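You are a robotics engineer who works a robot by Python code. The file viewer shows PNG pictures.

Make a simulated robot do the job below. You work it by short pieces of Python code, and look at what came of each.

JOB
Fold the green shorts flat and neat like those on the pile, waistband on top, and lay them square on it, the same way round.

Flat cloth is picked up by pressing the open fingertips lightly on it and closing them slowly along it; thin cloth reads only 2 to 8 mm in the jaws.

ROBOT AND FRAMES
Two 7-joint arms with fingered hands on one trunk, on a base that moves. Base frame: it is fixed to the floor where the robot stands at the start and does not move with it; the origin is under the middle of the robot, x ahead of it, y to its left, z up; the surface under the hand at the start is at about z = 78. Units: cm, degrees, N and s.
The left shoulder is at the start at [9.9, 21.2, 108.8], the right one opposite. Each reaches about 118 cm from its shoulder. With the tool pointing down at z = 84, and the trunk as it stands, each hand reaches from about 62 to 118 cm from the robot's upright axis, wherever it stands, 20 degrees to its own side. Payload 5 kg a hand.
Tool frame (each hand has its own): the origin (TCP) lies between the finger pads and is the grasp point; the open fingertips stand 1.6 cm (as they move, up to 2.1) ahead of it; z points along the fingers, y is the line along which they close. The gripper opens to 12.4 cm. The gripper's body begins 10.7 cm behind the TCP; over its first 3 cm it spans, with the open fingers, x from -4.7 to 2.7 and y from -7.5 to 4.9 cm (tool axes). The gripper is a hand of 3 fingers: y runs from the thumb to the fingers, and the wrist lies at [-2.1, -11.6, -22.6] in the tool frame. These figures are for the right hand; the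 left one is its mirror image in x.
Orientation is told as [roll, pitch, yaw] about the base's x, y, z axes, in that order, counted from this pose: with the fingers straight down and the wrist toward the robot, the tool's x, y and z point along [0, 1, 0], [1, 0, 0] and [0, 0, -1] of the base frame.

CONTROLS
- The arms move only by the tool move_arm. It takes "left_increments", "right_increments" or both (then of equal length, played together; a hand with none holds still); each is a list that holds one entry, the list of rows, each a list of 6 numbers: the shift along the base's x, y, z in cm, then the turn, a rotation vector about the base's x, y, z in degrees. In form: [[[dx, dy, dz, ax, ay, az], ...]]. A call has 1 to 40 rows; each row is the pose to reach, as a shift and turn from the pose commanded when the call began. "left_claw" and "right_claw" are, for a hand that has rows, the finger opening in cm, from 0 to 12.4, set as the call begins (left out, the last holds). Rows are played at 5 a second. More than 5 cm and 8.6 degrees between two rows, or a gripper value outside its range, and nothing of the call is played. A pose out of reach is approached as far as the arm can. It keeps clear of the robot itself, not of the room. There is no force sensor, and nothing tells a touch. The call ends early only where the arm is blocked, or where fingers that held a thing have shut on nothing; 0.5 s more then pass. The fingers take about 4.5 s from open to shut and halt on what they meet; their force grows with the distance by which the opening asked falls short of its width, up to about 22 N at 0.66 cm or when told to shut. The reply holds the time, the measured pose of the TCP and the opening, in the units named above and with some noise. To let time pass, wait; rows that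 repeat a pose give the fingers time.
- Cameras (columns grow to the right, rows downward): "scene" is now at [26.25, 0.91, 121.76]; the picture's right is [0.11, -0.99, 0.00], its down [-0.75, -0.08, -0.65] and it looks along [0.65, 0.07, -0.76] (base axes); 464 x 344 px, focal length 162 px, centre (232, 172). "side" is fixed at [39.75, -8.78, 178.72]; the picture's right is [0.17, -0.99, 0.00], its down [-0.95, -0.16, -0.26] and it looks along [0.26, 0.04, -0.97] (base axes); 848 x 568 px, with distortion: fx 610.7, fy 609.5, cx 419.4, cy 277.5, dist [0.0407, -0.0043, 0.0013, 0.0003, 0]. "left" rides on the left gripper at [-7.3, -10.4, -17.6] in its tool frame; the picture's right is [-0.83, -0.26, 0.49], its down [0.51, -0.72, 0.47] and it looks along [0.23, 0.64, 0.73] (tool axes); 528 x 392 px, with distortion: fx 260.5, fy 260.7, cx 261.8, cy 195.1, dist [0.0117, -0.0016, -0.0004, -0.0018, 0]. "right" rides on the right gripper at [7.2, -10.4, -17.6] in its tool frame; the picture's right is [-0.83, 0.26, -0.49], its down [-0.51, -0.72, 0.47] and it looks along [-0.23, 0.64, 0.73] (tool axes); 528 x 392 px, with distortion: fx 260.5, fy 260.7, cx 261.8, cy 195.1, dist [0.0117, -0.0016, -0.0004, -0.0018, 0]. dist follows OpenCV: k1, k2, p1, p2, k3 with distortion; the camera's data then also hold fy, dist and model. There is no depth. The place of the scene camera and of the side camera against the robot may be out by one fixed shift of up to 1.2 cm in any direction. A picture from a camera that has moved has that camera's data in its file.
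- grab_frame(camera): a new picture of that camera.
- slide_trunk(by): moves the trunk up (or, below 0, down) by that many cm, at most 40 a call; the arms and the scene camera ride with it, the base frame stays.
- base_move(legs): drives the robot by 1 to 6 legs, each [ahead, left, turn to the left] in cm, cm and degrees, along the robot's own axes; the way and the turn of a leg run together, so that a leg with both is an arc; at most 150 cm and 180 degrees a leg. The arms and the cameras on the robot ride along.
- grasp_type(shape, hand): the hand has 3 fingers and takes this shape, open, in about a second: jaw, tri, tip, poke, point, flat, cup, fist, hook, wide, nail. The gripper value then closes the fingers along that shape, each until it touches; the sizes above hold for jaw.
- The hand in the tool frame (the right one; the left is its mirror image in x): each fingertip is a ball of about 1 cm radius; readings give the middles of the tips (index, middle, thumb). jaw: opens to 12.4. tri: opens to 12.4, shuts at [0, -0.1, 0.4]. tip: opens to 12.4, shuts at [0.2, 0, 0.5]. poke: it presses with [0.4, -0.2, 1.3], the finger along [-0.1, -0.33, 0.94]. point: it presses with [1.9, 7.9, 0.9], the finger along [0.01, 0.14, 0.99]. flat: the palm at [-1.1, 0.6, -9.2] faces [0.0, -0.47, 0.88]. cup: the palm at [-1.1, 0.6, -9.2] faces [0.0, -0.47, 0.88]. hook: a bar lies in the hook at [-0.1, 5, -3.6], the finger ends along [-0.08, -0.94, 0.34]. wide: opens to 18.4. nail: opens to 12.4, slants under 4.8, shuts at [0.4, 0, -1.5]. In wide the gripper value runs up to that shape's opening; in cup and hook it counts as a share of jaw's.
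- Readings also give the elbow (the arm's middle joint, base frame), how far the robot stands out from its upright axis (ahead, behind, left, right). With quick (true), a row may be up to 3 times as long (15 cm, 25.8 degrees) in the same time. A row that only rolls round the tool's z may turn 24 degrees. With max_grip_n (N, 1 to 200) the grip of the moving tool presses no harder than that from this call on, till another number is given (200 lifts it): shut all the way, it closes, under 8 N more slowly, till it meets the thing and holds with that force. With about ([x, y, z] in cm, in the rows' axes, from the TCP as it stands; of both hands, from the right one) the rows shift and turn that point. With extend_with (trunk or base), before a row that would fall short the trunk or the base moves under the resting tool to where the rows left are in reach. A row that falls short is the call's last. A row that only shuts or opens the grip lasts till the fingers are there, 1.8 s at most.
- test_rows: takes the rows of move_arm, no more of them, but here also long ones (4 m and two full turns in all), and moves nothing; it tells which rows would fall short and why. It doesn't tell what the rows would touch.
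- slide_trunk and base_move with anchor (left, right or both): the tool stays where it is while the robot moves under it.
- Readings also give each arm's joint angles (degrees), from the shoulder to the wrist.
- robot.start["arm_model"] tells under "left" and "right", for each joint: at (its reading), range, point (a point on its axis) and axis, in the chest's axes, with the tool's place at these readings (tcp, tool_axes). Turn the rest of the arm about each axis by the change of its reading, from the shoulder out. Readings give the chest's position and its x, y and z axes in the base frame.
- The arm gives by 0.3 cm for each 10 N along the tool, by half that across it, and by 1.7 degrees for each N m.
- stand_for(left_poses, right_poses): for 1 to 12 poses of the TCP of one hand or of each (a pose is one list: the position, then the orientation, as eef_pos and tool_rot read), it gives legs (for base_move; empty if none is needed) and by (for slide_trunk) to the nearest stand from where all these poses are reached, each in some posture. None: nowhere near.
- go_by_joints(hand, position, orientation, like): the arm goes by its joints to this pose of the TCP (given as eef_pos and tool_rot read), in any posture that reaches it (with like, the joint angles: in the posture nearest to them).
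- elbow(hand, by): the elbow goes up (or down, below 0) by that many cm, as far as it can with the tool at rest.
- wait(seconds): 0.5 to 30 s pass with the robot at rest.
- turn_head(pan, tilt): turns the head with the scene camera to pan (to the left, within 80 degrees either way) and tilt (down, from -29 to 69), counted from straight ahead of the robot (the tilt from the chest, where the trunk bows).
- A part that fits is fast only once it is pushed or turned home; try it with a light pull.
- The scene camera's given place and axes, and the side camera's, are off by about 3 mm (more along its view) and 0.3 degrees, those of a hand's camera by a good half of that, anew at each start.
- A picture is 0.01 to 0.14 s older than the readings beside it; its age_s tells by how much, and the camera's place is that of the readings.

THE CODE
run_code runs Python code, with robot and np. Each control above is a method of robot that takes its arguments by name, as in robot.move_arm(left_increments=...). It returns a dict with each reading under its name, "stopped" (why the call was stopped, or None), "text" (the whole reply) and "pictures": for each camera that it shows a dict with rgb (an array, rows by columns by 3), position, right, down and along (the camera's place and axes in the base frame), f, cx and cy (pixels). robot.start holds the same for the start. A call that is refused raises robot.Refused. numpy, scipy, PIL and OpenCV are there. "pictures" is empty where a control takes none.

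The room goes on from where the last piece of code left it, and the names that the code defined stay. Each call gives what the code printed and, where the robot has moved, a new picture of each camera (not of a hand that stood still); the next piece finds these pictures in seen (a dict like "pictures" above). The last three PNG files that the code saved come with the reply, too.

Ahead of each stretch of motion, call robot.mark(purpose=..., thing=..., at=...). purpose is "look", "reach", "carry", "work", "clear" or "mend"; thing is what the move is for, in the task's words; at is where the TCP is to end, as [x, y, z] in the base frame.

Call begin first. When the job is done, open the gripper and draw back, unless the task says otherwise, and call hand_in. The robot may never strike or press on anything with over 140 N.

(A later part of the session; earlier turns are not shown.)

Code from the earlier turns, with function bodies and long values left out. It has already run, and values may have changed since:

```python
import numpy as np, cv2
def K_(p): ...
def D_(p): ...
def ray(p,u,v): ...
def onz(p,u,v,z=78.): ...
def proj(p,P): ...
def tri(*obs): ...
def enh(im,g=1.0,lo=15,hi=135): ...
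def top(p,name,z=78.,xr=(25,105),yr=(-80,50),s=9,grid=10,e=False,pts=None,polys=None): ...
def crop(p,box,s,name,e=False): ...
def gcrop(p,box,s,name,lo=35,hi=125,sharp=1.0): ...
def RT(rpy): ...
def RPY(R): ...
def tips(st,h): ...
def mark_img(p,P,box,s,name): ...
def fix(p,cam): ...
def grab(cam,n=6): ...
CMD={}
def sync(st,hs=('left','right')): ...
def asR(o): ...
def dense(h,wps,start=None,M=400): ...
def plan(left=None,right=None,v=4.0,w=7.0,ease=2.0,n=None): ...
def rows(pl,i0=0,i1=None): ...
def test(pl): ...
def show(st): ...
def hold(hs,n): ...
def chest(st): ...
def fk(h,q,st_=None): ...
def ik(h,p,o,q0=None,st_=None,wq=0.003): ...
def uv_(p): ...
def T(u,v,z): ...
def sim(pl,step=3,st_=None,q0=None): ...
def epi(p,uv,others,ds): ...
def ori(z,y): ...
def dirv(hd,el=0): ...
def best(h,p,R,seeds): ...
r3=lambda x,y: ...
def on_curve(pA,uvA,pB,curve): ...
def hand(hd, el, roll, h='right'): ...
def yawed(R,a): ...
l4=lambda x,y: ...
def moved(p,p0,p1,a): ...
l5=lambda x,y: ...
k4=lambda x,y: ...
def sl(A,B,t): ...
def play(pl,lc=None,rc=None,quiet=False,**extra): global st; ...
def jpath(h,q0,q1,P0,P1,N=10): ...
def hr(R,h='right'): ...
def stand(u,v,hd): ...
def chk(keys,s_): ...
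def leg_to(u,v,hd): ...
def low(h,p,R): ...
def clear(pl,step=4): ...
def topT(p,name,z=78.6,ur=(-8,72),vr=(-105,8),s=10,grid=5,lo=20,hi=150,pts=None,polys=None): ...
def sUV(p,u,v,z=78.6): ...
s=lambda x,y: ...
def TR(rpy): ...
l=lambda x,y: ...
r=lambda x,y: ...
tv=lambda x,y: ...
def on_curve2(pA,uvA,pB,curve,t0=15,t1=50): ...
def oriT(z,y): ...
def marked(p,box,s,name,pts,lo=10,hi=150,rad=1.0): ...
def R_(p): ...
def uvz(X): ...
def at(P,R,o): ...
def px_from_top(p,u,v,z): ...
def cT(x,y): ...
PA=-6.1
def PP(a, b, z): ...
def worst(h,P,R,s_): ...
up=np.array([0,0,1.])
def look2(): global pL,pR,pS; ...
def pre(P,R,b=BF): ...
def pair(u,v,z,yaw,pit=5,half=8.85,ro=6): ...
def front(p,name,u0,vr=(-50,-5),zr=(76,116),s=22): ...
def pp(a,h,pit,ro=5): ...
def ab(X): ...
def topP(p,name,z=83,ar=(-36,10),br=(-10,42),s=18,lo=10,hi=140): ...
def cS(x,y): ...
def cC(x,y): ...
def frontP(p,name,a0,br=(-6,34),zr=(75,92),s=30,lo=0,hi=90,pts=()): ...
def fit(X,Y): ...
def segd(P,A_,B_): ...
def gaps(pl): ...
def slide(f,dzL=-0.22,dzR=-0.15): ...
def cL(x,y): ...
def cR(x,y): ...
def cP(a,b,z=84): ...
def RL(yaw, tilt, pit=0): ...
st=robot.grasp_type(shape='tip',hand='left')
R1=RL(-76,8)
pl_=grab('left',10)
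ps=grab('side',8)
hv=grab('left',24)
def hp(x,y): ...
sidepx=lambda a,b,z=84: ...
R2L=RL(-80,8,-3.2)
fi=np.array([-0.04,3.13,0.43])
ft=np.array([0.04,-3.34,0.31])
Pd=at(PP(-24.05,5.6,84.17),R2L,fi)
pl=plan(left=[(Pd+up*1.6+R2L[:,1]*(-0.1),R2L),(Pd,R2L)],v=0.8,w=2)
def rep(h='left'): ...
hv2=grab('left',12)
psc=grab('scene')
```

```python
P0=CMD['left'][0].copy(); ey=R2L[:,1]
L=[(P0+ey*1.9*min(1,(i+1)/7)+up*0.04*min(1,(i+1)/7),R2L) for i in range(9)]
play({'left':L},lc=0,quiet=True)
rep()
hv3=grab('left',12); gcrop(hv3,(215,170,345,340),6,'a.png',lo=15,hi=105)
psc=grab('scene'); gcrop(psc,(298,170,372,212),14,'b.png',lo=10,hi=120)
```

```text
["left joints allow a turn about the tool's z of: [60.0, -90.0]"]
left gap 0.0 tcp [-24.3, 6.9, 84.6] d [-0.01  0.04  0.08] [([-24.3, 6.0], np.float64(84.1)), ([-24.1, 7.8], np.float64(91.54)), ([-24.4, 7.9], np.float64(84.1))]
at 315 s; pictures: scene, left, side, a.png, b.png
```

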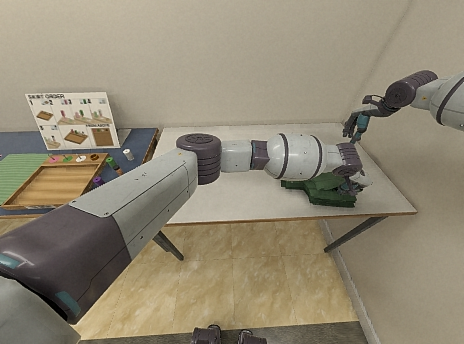

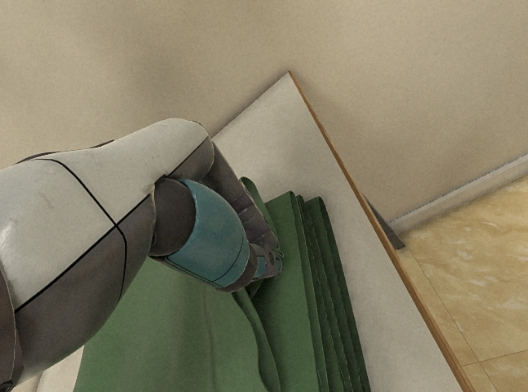

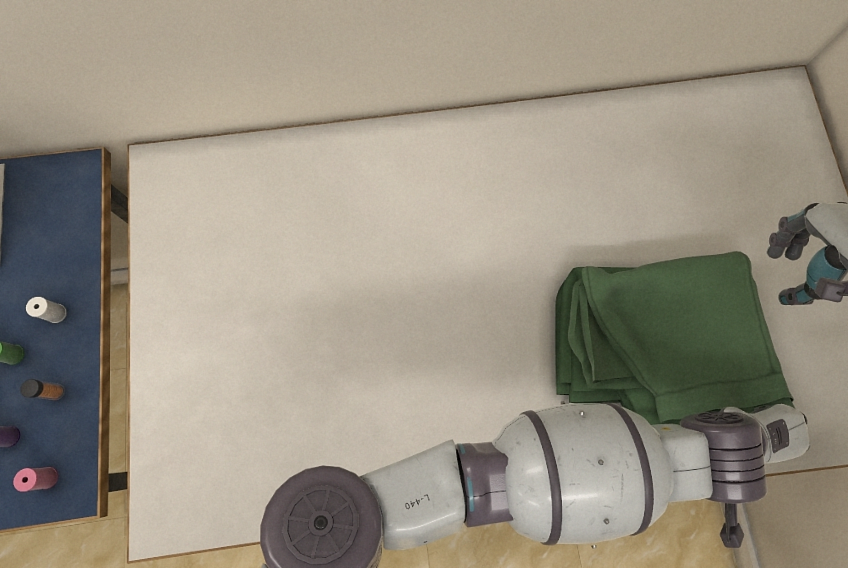

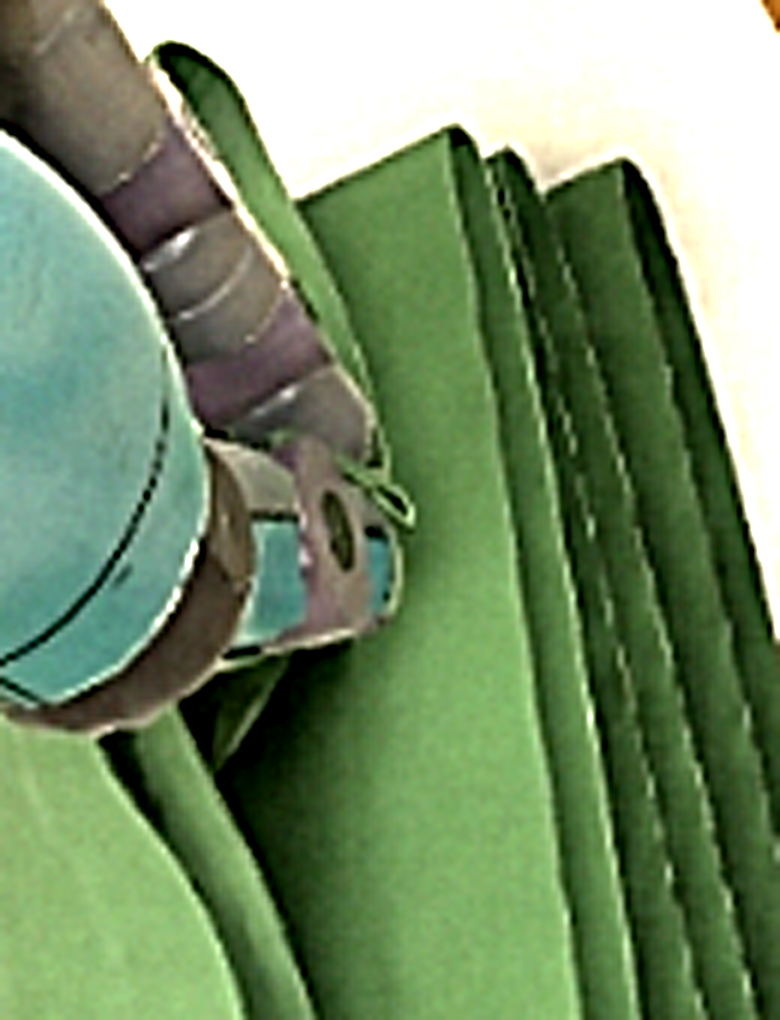

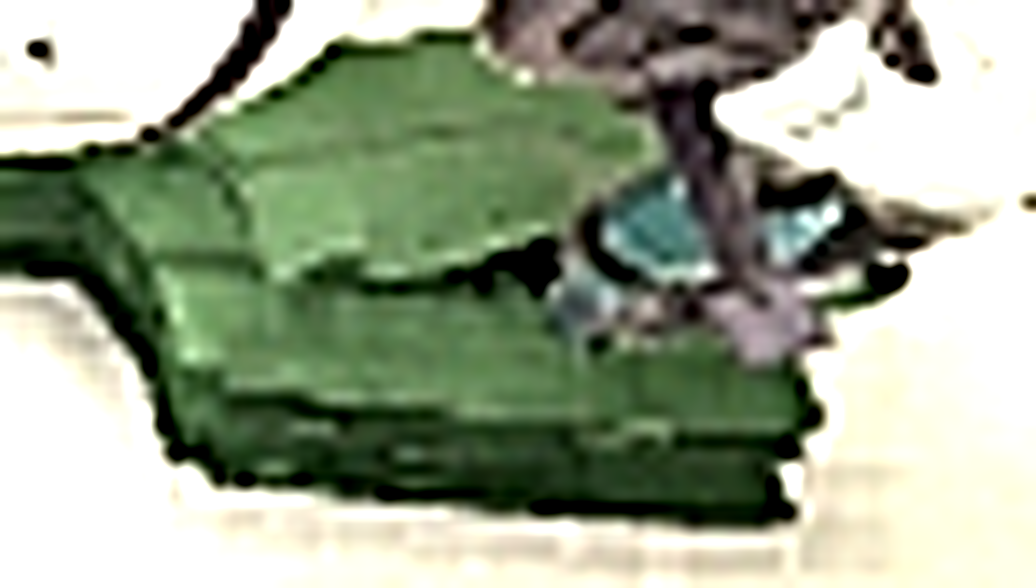

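```python
robot.mark(purpose='mend',thing='green shorts: draw the lower waistband corner left under the upper one',at=[float(x) for x in PP(-24.3,16.2,85.2)])
pl=plan(left=[(PP(-24.3,7.3,85.15),RL(-80,8,-3.2)),(PP(-24.5,11,85.3),RL(-84,8,-3.2))],v=0.5,w=2)
play(pl,quiet=True)
rep()
hv4=grab('left',12); gcrop(hv4,(170,130,380,392),4,'a.png',lo=15,hi=115)
psc=grab('scene'); gcrop(psc,(298,170,372,212),14,'b.png',lo=10,hi=120)
ps=grab('side',8); topP(ps,'c.png',z=84)
```

```text
["left joints allow a turn about the tool's z of: [80.0, -120.0]"]
left gap 0.0 tcp [-24.5, 10.9, 85.3] d [-0.03 -0.06 -0.04] [([-24.7, 10.1], np.float64(84.71)), ([-24.3, 11.5], np.float64(92.49)), ([-24.6, 12.0], np.float64(84.71))]
at 317 s; pictures: scene, left, side, a.png, b.png, c.png
```

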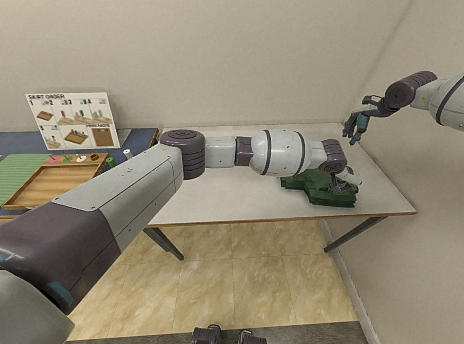

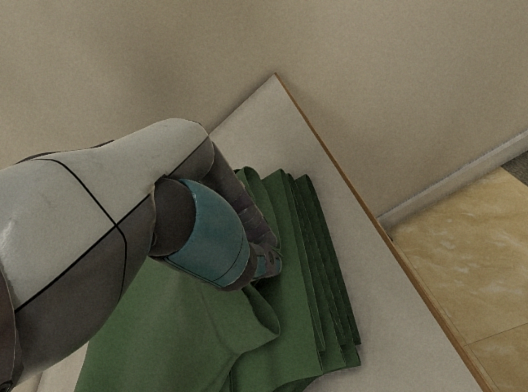

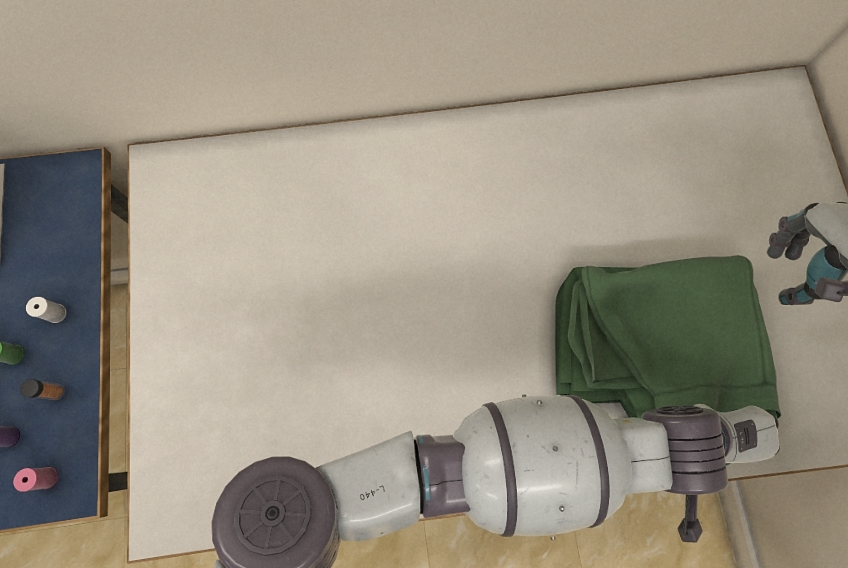

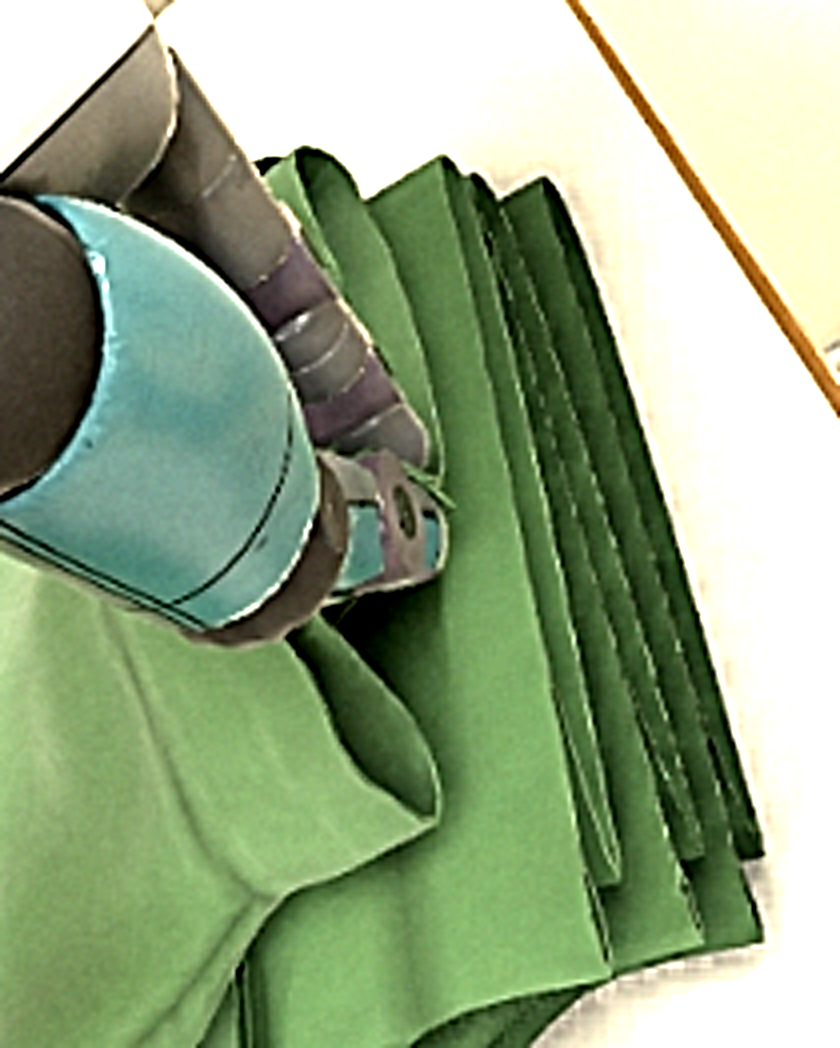

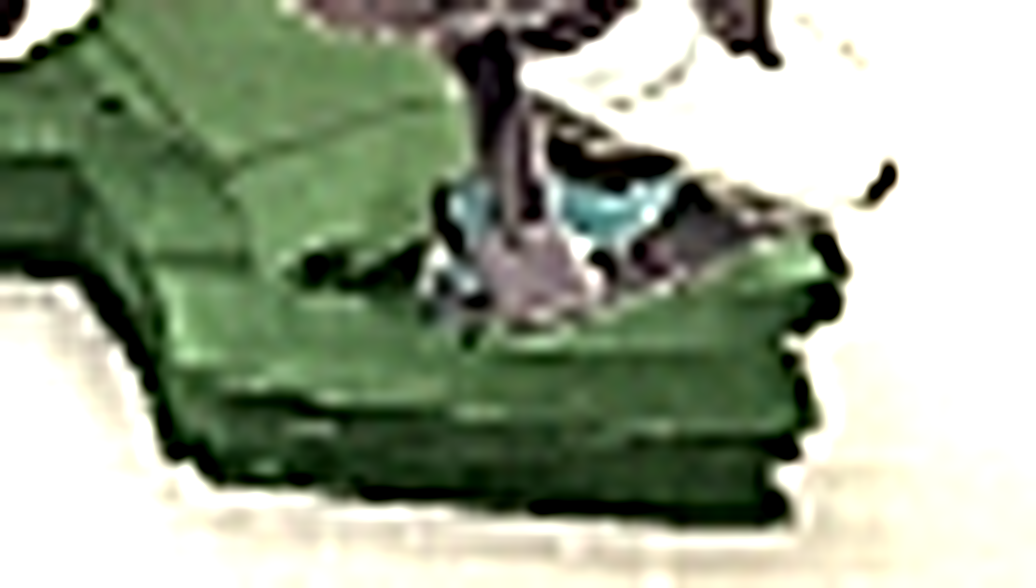

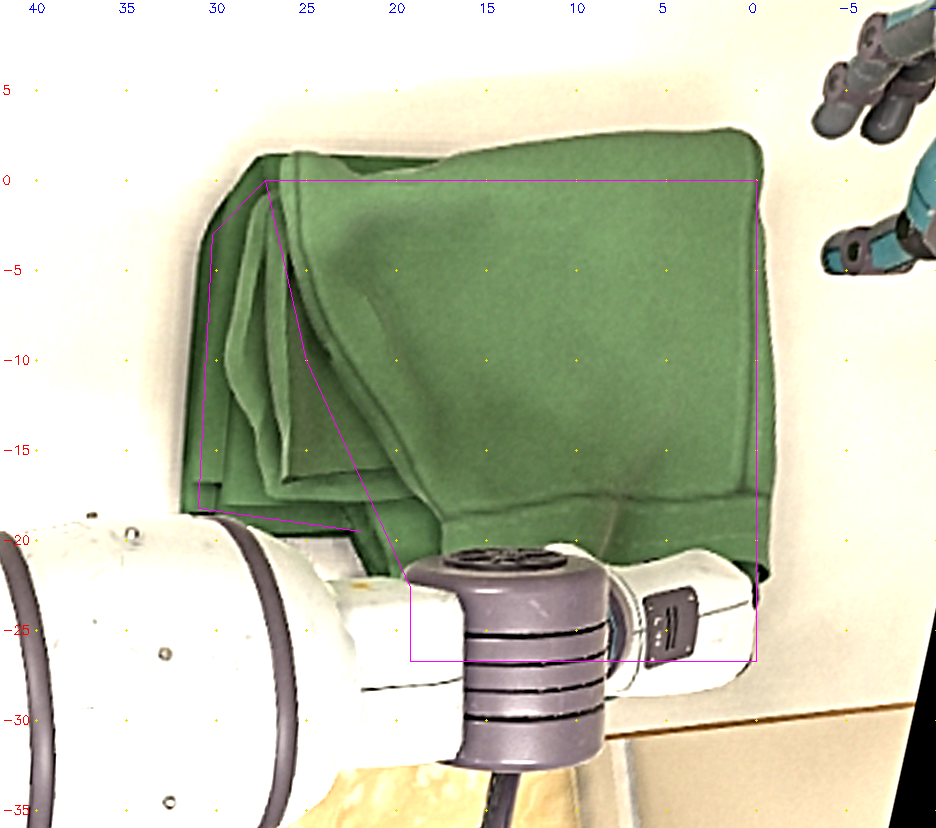

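```python
pl=plan(left=[(PP(-24.6,15.6,85.2),RL(-88,8,-3.2))],v=0.5,w=2)
play(pl,quiet=True)
rep()
hv5=grab('left',12); gcrop(hv5,(170,130,380,392),4,'a.png',lo=15,hi=115)
psc=grab('scene'); gcrop(psc,(298,170,372,212),14,'b.png',lo=10,hi=120)
ps=grab('side',8); topP(ps,'c.png',z=84)
```

```text
["left joints allow a turn about the tool's z of: [100.0, -160.0]"]
left gap 0.0 tcp [-24.6, 15.6, 85.1] d [-0.   -0.04 -0.06] [([-24.8, 14.7], np.float64(84.59)), ([-24.3, 16.1], np.float64(92.37)), ([-24.6, 16.6], np.float64(84.59))]
at 320 s; pictures: scene, left, side, a.png, b.png, c.png
```

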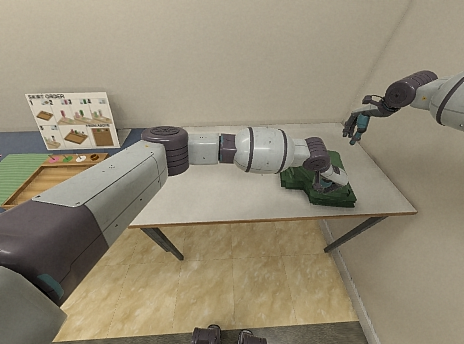

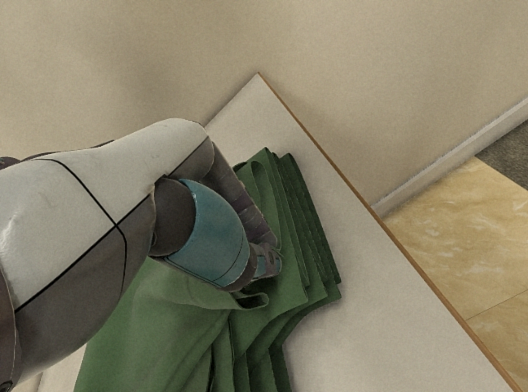

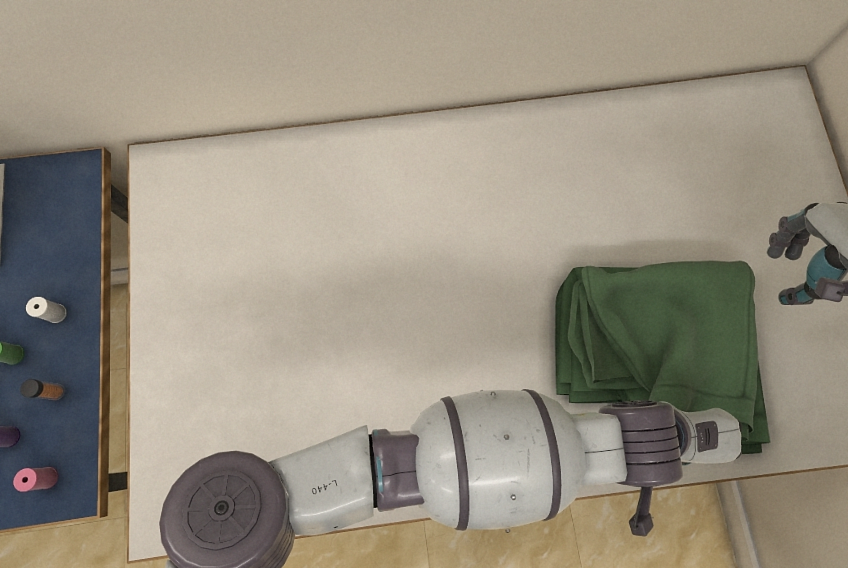

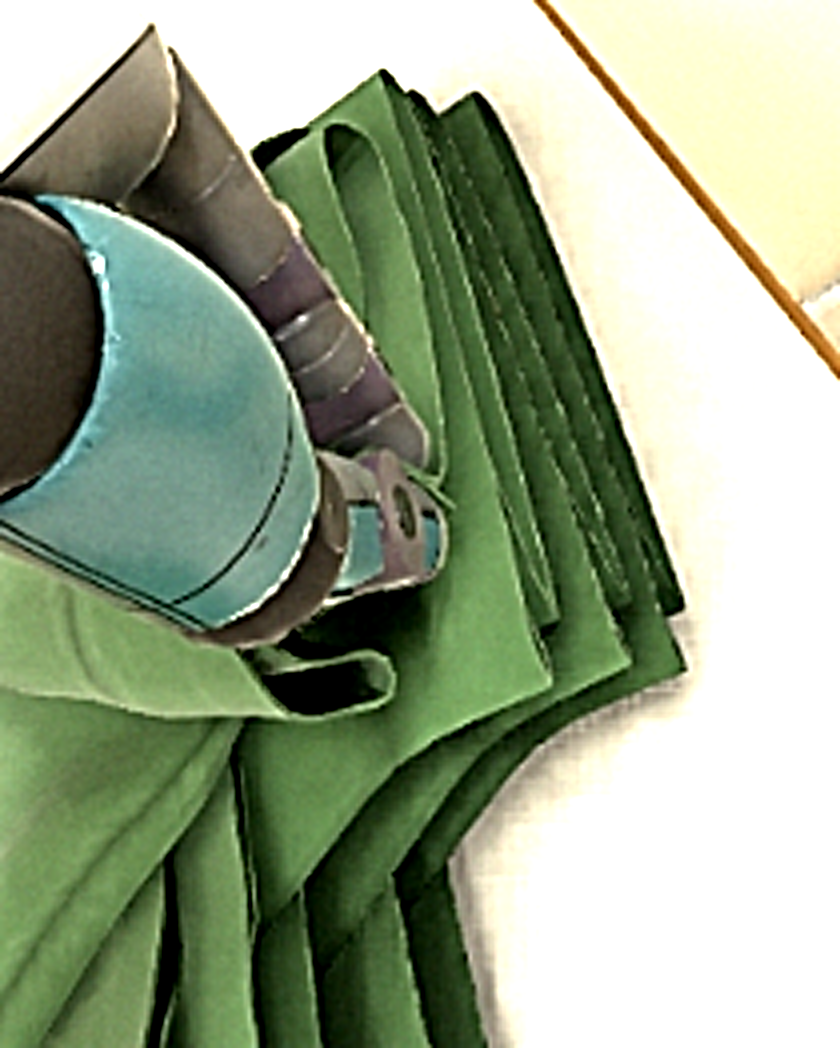

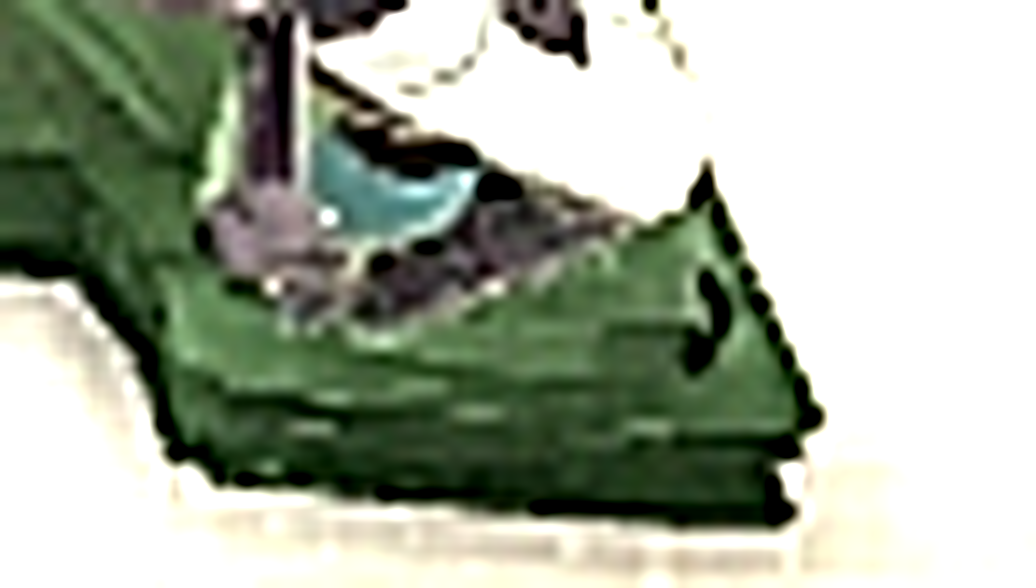

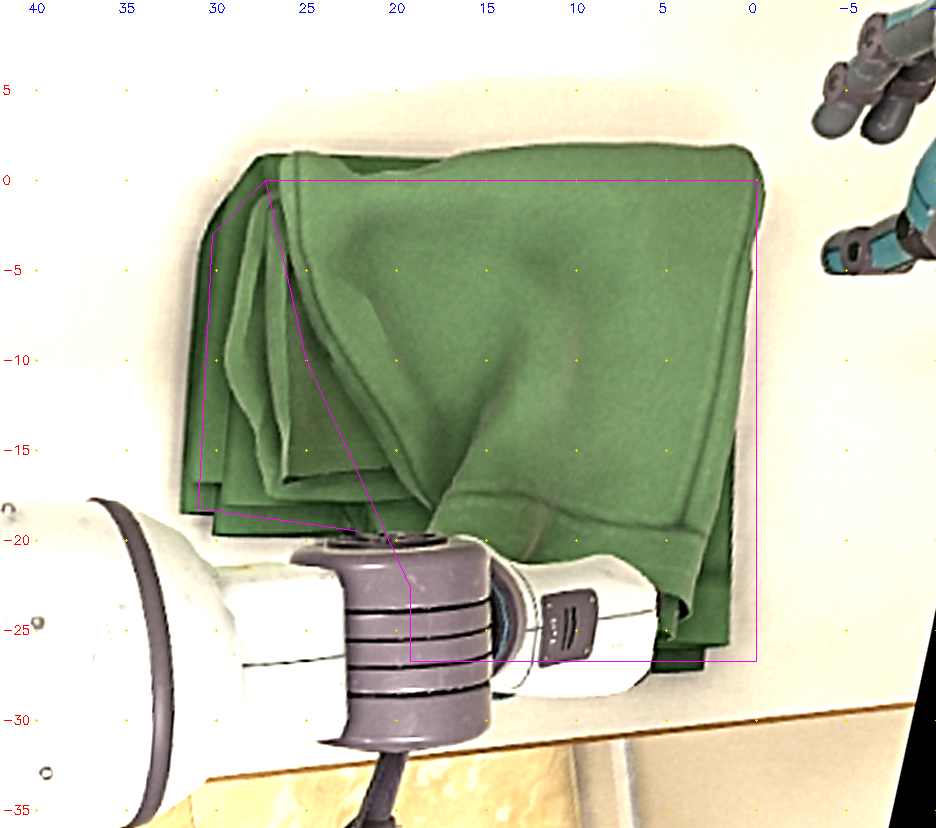

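```python
def handpts(h,P,R):
    sx=1 if h=='right' else -1; pts=[]
    # capsules: (point, radius) in tool frame
    for a_,b_,r in [((0,1,0.4),(0,4.5,-7),1.3),((0,4.5,-7),(-0.5,3,-11),2.2),((-1.6,1,0.4),(-1.6,4.5,-7),1.3),((0,-1.2,0.4),(0,-4.5,-6),1.6),((0,-4.5,-6),(-0.5,-5.5,-11),2.4),
                    ((-1,1.5,-11),(-2.1,-7,-18),4.0),((-2.1,-7,-18),(-2.1,-11.6,-22.6),5.5),((7.2,-10.4,-17.6),(1,-9,-19),1.8),((-6,-11.6,-22.6),(2,-11.6,-22.6),5.0)]:
        for t in np.linspace(0,1,7):
            q=np.array(a_)*(1-t)+np.array(b_)*t; q[0]*=sx; pts.append(np.r_[P+R@q,r])
    return np.array(pts)
def clear(l,r):
    A_=handpts('left',*l); B_=handpts('right',*r)
    D=np.linalg.norm(A_[:,None,:3]-B_[None,:,:3],axis=2)-A_[:,None,3]-B_[None,:,3]
    i,j=np.unravel_index(D.argmin(),D.shape); return round(D.min(),1),i//7,j//7
qR_=np.array(st['right_joint angles'])
fm=np.array([-1.6,1.5,0.45])
for yaw in (-8,-20):
  for pit in (18,25,32):
    for ro in (0,12):
        R=TR([ro,pit,PA+yaw]); P=at(PP(-17,7.5,84.8),R,fm); P2=at(PP(-17,4.2,84.8),R,fm)
        q,e,er,J=ik('right',P,R,qR_)
        El=J[3]; Wr=low('right',P,R)[1]
        A_=handpts('left',*CMD['left']); fa=min(segd(x[:3],El,Wr)-x[3]-6.5 for x in A_)
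        print(yaw,pit,ro,'wr',ab(Wr),'clear',clear(CMD['left'],(P,R)),'forearm %.1f'%fa,q.round().astype(int).tolist(),'%.1f %.1f'%(e,er),'elb v %.0f'%uv_(El)[1],'worst %.0f'%worst('right',P2,R,st)[1])
print(robot.start['arm_model']['right'] if False else [j['range'] for j in robot.start['arm_model']['right']['joints']] if 'joints' in robot.start['arm_model']['right'] else robot.start['arm_model']['right'].keys())
```

```text
-8 18 0 wr [-22.4, 7.7, 110.8] clear (np.float64(0.2), np.int64(2), np.int64(4)) forearm 5.5 [109, 65, -107, 99, -110, 56, -133] 0.0 0.0 elb v -105 worst -106
-8 18 12 wr [-23.2, 3.0, 110.2] clear (np.float64(1.0), np.int64(2), np.int64(4)) forearm 7.7 [107, 68, -105, 97, -99, 48, -138] 0.0 0.0 elb v -106 worst -106
-8 25 0 wr [-19.2, 7.3, 111.2] clear (np.float64(1.2), np.int64(2), np.int64(4)) forearm 7.0 [110, 62, -107, 94, -101, 61, -139] 0.0 0.0 elb v -104 worst -105
-8 25 12 wr [-20.1, 2.6, 110.7] clear (np.float64(1.8), np.int64(2), np.int64(4)) forearm 8.9 [107, 65, -104, 92, -91, 55, -142] 0.0 0.0 elb v -105 worst -106
-8 32 0 wr [-16.0, 6.9, 111.3] clear (np.float64(2.2), np.int64(2), np.int64(4)) forearm 8.6 [110, 59, -107, 88, -94, 66, -144] 0.0 0.0 elb v -103 worst -104
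-8 32 12 wr [-17.0, 2.2, 110.8] clear (np.float64(2.8), np.int64(2), np.int64(4)) forearm 10.3 [107, 62, -103, 86, -85, 62, -146] 0.0 0.0 elb v -104 worst -105
-20 18 0 wr [-22.2, 8.9, 110.8] clear (np.float64(0.4), np.int64(2), np.int64(4)) forearm 4.9 [109, 64, -107, 100, -113, 60, -119] 0.0 0.0 elb v -105 worst -106
-20 18 12 wr [-24.0, 4.4, 110.2] clear (np.float64(0.7), np.int64(2), np.int64(4)) forearm 6.8 [107, 69, -105, 99, -106, 50, -120] 0.0 0.0 elb v -106 worst -106
-20 25 0 wr [-19.2, 7.8, 111.2] clear (np.float64(1.4), np.int64(2), np.int64(4)) forearm 6.7 [109, 62, -107, 94, -103, 63, -126] 0.0 0.0 elb v -104 worst -105
-20 25 12 wr [-21.1, 3.4, 110.7] clear (np.float64(1.7), np.int64(2), np.int64(4)) forearm 8.3 [107, 66, -105, 94, -96, 55, -127] 0.0 0.0 elb v -105 worst -106
-20 32 0 wr [-16.1, 6.7, 111.3] clear (np.float64(2.5), np.int64(2), np.int64(4)) forearm 8.6 [109, 59, -107, 88, -95, 67, -132] 0.0 0.0 elb v -103 worst -104
-20 32 12 wr [-18.1, 2.3, 110.8] clear (np.float64(2.7), np.int64(2), np.int64(4)) forearm 9.8 [107, 63, -104, 88, -88, 60, -132] 0.0 0.0 elb v -105 worst -105
dict_keys(['at', 'range', 'point', 'axis', 'slides', 'tcp', 'tool_axes'])
at 320 s; pictures: none, as the robot has not moved
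```

```python
print(robot.start['arm_model']['right']['range'])
Rs=TR([8,26,PA-14]); fm=np.array([-1.55,1.6,0.45])
Pc=at(PP(-15.3,7.2,84.85),Rs,fm)
robot.mark(purpose='mend',thing='green shorts: smooth the top flap to the right',at=[float(x) for x in Pc+PP(0,-3,0)-PP(0,0,0)])
pl=plan(right=[(Pc+up*5+(PP(2.5,-1,0)-PP(0,0,0)),Rs),(Pc+up*1.5,Rs)],v=2.2,w=4)
pl2={'right':pl['right']}
test(pl); print([clear(CMD['left'],x)[0] for x in pl['right']], clear(CMD['left'],(Pc,Rs)))
sim(pl,step=4)
```

```text
[[-66.0, 170.0], [-23.0, 147.0], [-147.0, 147.0], [2.0, 144.0], [-164.0, 164.0], [-115.0, 115.0], [-172.0, 172.0]]
10 rows: every row is in reach
right fingertips at the last pose, as now bent (base frame): [[60.2, -50.4, 85.9], [60.0, -52.7, 85.7], [54.2, -50.8, 88.8]]
[np.float64(15.6), np.float64(14.3), np.float64(12.5), np.float64(10.8), np.float64(9.1), np.float64(7.5), np.float64(6.0), np.float64(4.5), np.float64(3.6), np.float64(3.4)] (np.float64(3.3), np.int64(2), np.int64(4))
right 0 [ 70. -54.  98.] [ 0. 10.  2.] q [ 117.   59. -105.   82. -101.   56. -147.] err 0.0 0.0 elb [ 23. -75. 130.] wr [ 62. -57. 122.]
right 4 [ 63. -52.  94.] [ 5. 20. -1.] q [ 110.   61.  -99.   86.  -97.   63. -141.] err 0.0 0.0 elb [ 21. -77. 127.] wr [ 60. -57. 119.]
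right 8 [ 58. -51.  88.] [ 8. 26. -3.] q [ 103.   63.  -96.   90.  -97.   63. -137.] err 0.0 0.0 elb [ 20. -78. 124.] wr [ 57. -56. 113.]
right 9 [ 57. -51.  88.] [ 8. 26. -3.] q [ 101.   64.  -93.   90.  -98.   64. -137.] err 0.0 0.0 elb [ 19. -78. 123.] wr [ 56. -56. 113.]
at 320 s; pictures: scene, side
```

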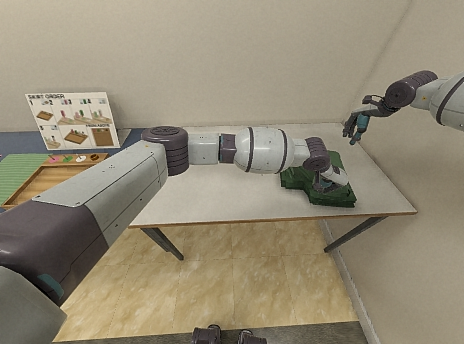

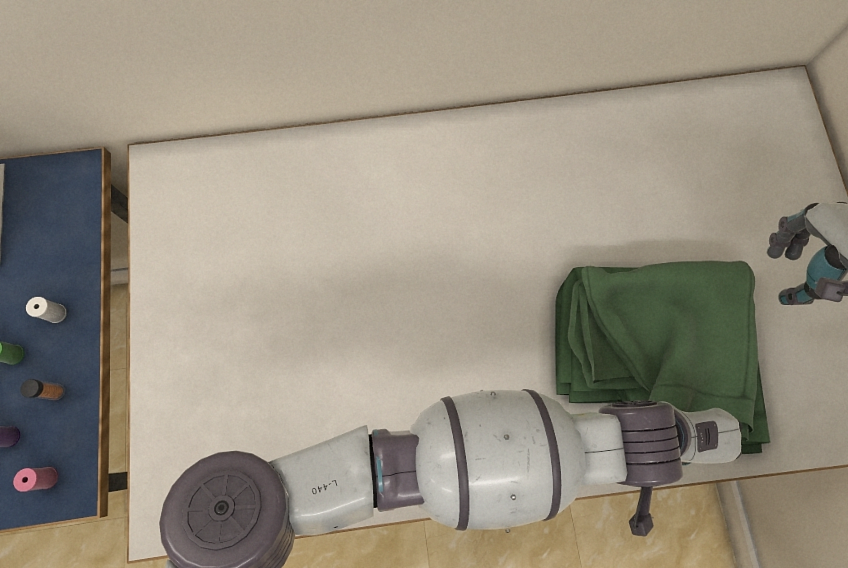

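```python
play(pl,rc=1.4,quiet=True); rep('right')
play(plan(right=[(Pc,Rs)],v=0.5,w=2),quiet=True); rep('right'); rep('left')
pr=grab('right',8); gcrop(pr,(0,100,428,392),2.4,'a.png',lo=10,hi=130)
psc=grab('scene'); gcrop(psc,(280,140,372,212),11,'b.png',lo=10,hi=140)
```

```text
["right joints allow a turn about the tool's z of: [140.0, -20.0]"]
right gap 1.2 tcp [-16.0, 8.9, 87.7] d [ 0.03 -0.04  0.03] [([-14.6, 9.3], np.float64(86.64)), ([-15.3, 7.1], np.float64(86.31)), ([-17.8, 9.3], np.float64(88.16))]
["right joints allow a turn about the tool's z of: [140.0, -20.0]"]
right gap 1.2 tcp [-16.0, 8.9, 86.2] d [ 0.05 -0.    0.08] [([-14.6, 9.4], np.float64(85.19)), ([-15.3, 7.2], np.float64(84.86)), ([-17.8, 9.4], np.float64(86.71))]
left gap 0.0 tcp [-24.6, 15.6, 85.2] d [ 0.01 -0.04 -0.05] [([-24.8, 14.7], np.float64(84.6)), ([-24.3, 16.1], np.float64(92.38)), ([-24.6, 16.6], np.float64(84.6))]
at 324 s; pictures: scene, right, side, a.png, b.png
```

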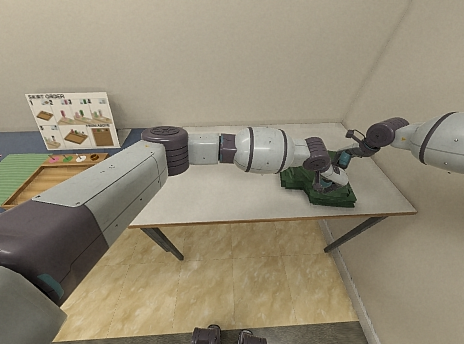

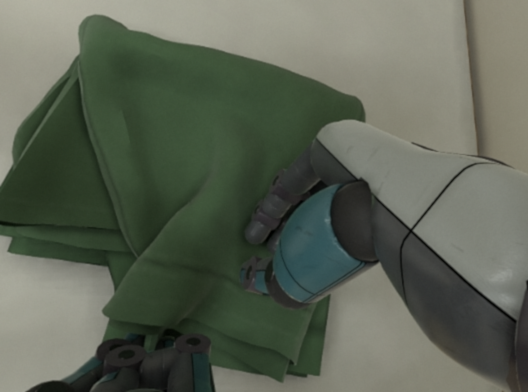

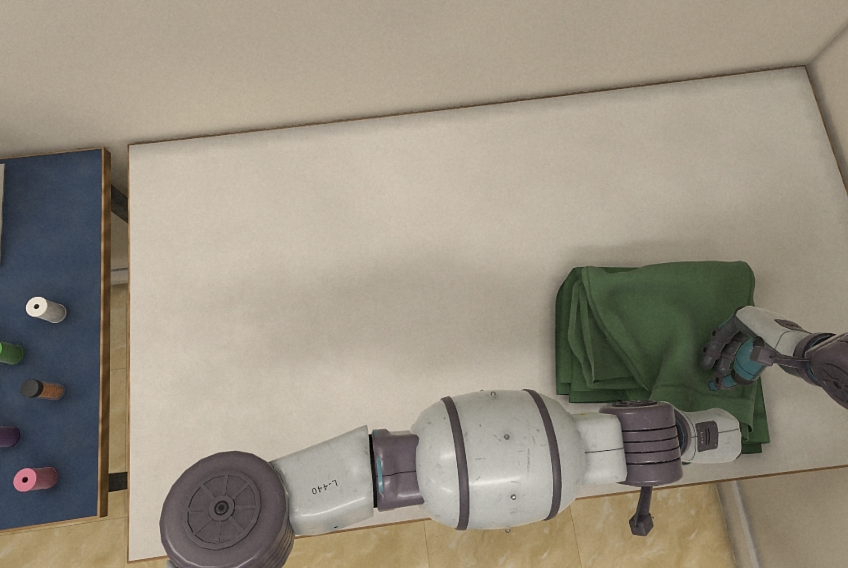

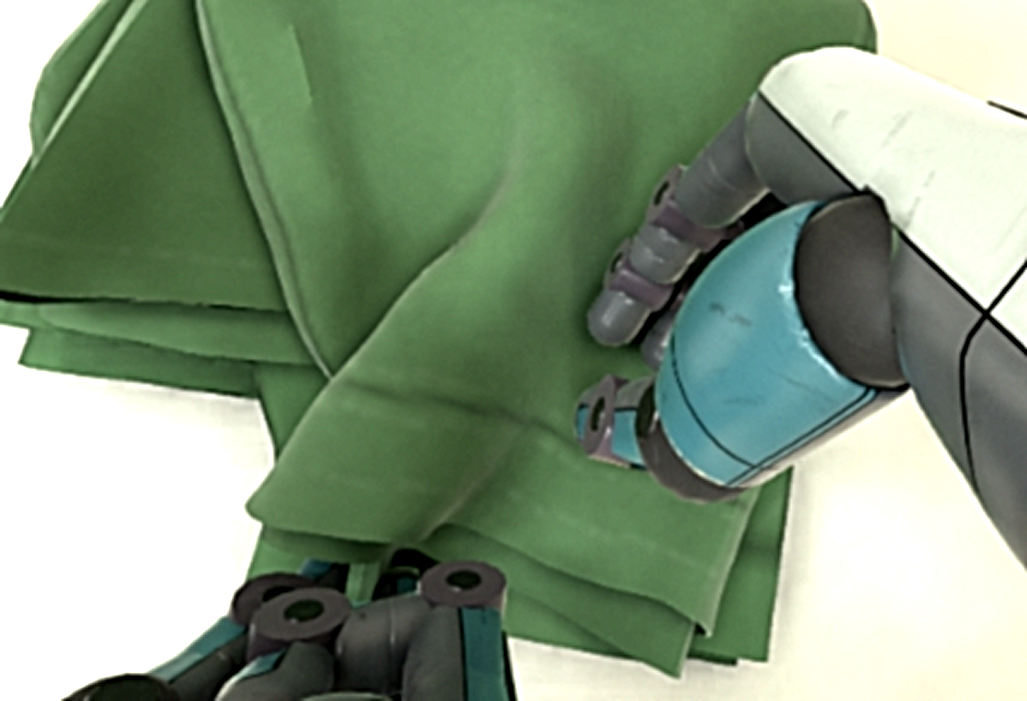

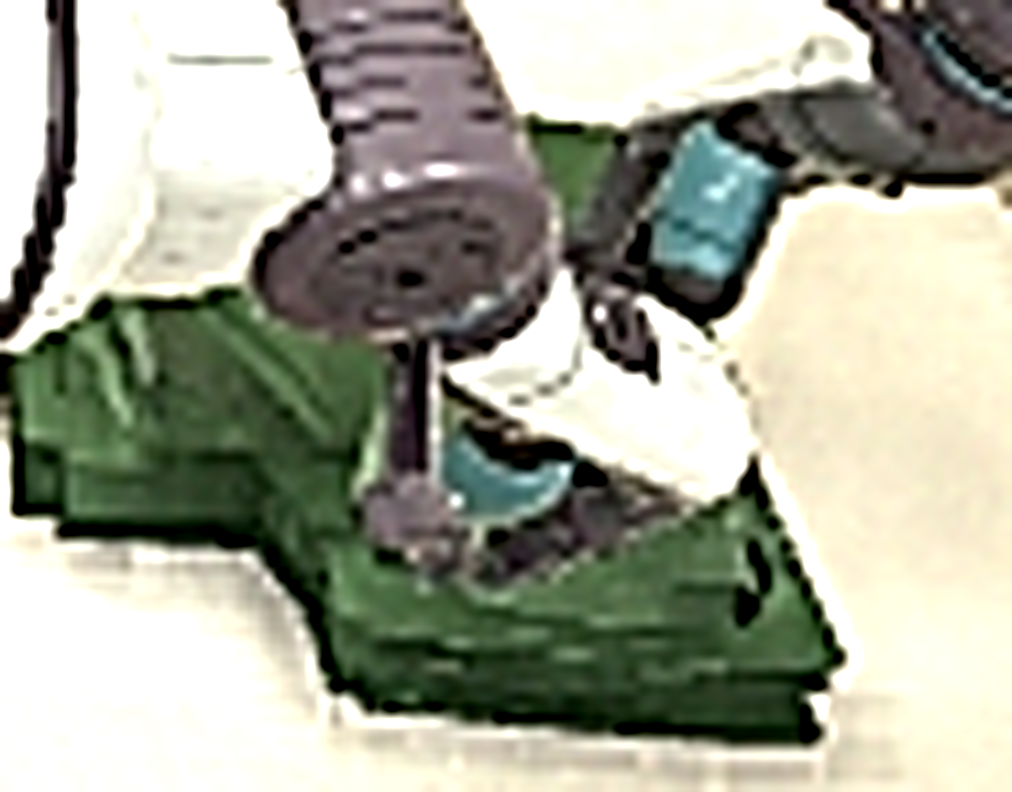

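```python
eb=PP(0,1,0)-PP(0,0,0); ea=PP(1,0,0)-PP(0,0,0)
P1=Pc-up*0.07
play(plan(right=[(P1-eb*0.3,Rs),(P1-eb*3.0,Rs)],v=0.35,w=2),quiet=True); rep('right'); rep('left')
pr=grab('right',8); gcrop(pr,(0,100,428,392),2.4,'a.png',lo=10,hi=130)
hv6=grab('left',12); gcrop(hv6,(170,130,380,392),4,'b.png',lo=15,hi=115)
ps=grab('side',8); topP(ps,'c.png',z=84)
```

```text
["right joints allow a turn about the tool's z of: [140.0, -20.0]"]
right gap 1.36 tcp [-16.1, 5.9, 86.1] d [-0.01 -0.05  0.06] [([-14.5, 6.5], np.float64(85.06)), ([-15.2, 4.0], np.float64(84.75)), ([-17.8, 6.3], np.float64(86.62))]
left gap 0.0 tcp [-24.6, 15.6, 85.2] d [-0.   -0.03 -0.05] [([-24.8, 14.7], np.float64(84.6)), ([-24.3, 16.1], np.float64(92.38)), ([-24.6, 16.6], np.float64(84.6))]
at 326 s; pictures: scene, right, side, a.png, b.png, c.png
```

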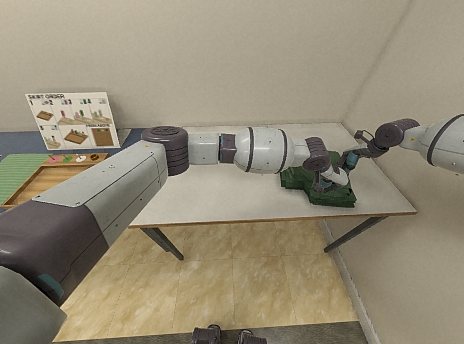

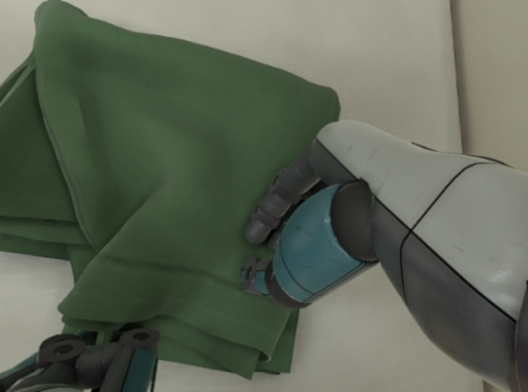

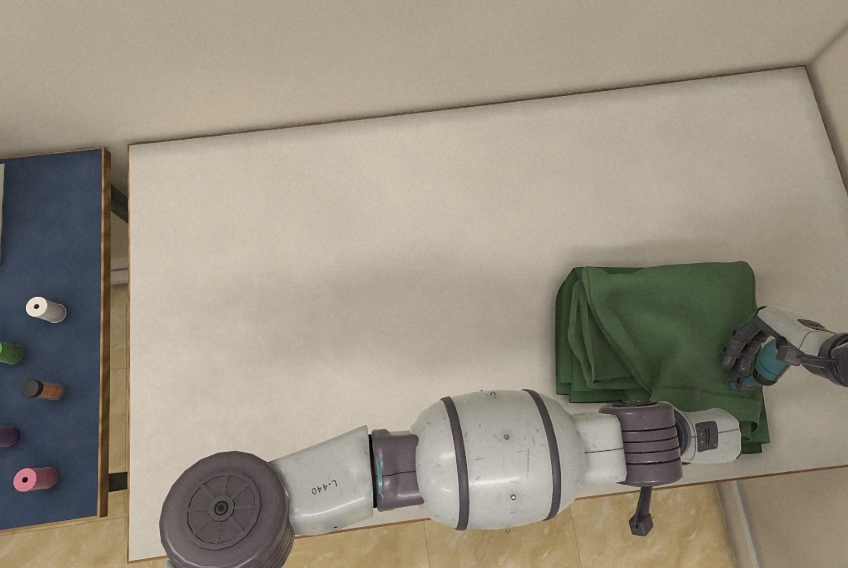

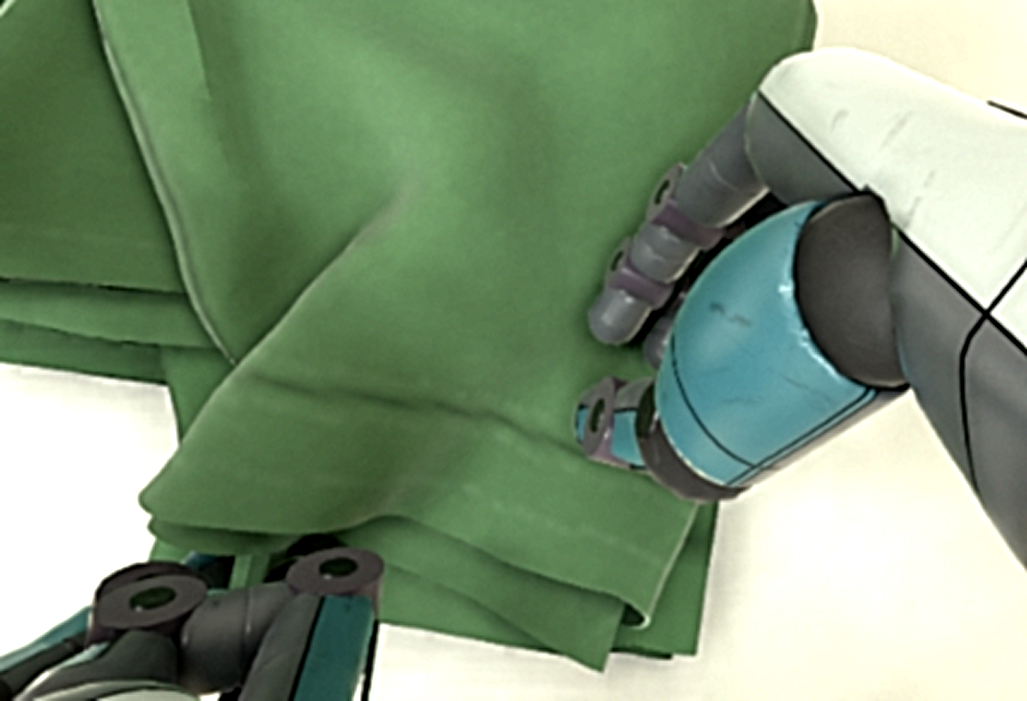

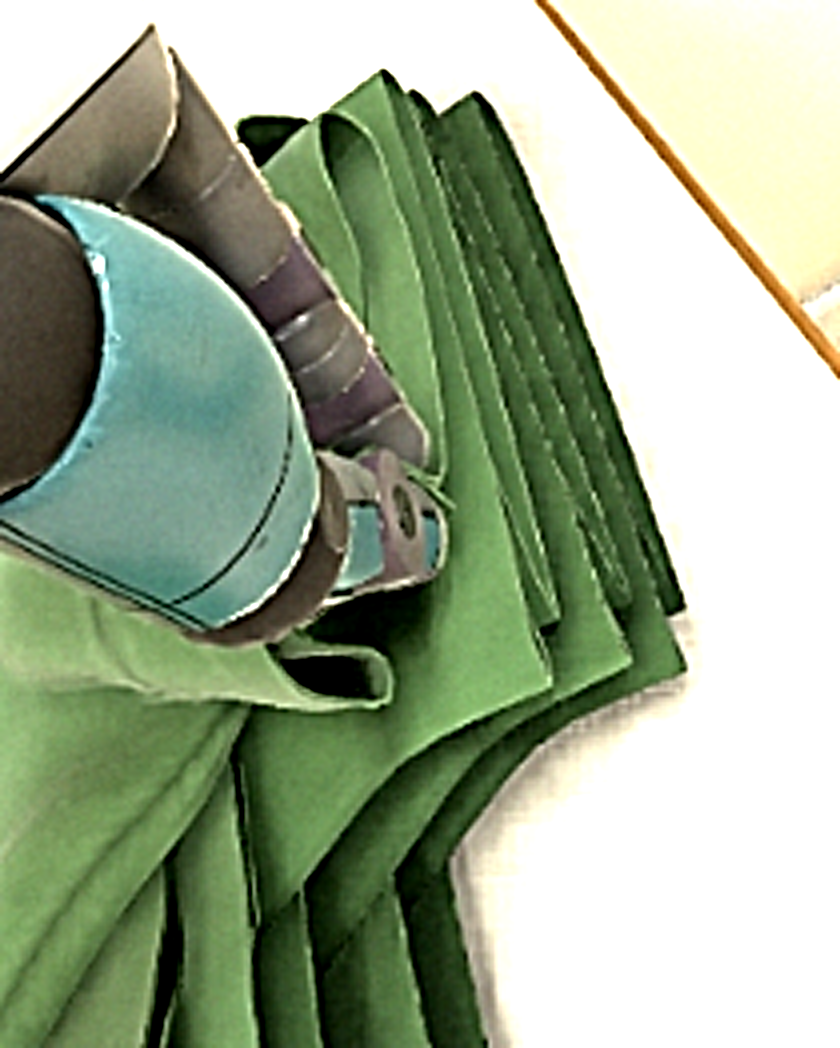

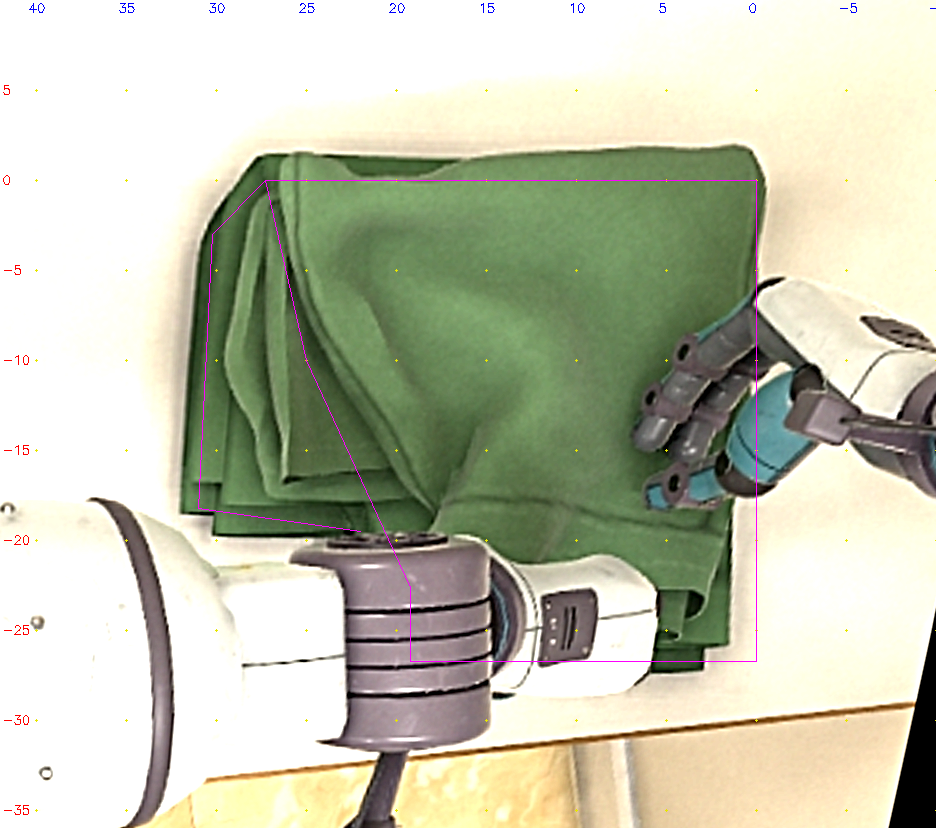

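```python
RLb=RL(-88,8,-20)
Pl=PP(-24.7,16.0,87.0)
pl=plan(left=[(Pl,RLb)],right=[(P1-eb*4.2-up*0.03,Rs)],v=0.4,w=2.5)
test(pl); print(min(clear(l,r)[0] for l,r in zip(pl['left'],pl['right'])))
play(pl,quiet=True); rep('right'); rep('left')
pr=grab('right',8); gcrop(pr,(0,100,428,392),2.4,'a.png',lo=10,hi=130)
hv7=grab('left',12); gcrop(hv7,(170,130,380,392),4,'b.png',lo=15,hi=115)
psc=grab('scene'); gcrop(psc,(280,140,372,212),11,'c.png',lo=10,hi=140)
```

```text
9 rows: every row is in reach
left fingertips at the last pose, as now bent (base frame): [[47.6, -46.7, 86.7], [47.3, -43.0, 93.7], [47.5, -44.8, 86.2]]
right fingertips at the last pose, as now bent (base frame): [[59.6, -54.3, 85.0], [59.3, -56.8, 84.7], [56.4, -55.1, 86.5]]
5.1
["left joints allow a turn about the tool's z of: [10.0, -150.0]", "right joints allow a turn about the tool's z of: [140.0, -20.0]"]
right gap 1.12 tcp [-16.1, 4.7, 86.0] d [0. 0. 0.] [([-14.6, 5.4], np.float64(84.91)), ([-15.3, 3.0], np.float64(84.65)), ([-17.8, 5.2], np.float64(86.53))]
left gap 0.0 tcp [-24.6, 16.0, 87.0] d [ 0.09  0.02 -0.02] [([-24.8, 15.1], np.float64(86.69)), ([-24.4, 18.6], np.float64(93.75)), ([-24.5, 16.9], np.float64(86.25))]
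at 329 s; pictures: scene, right, left, side, a.png, b.png, c.png
```

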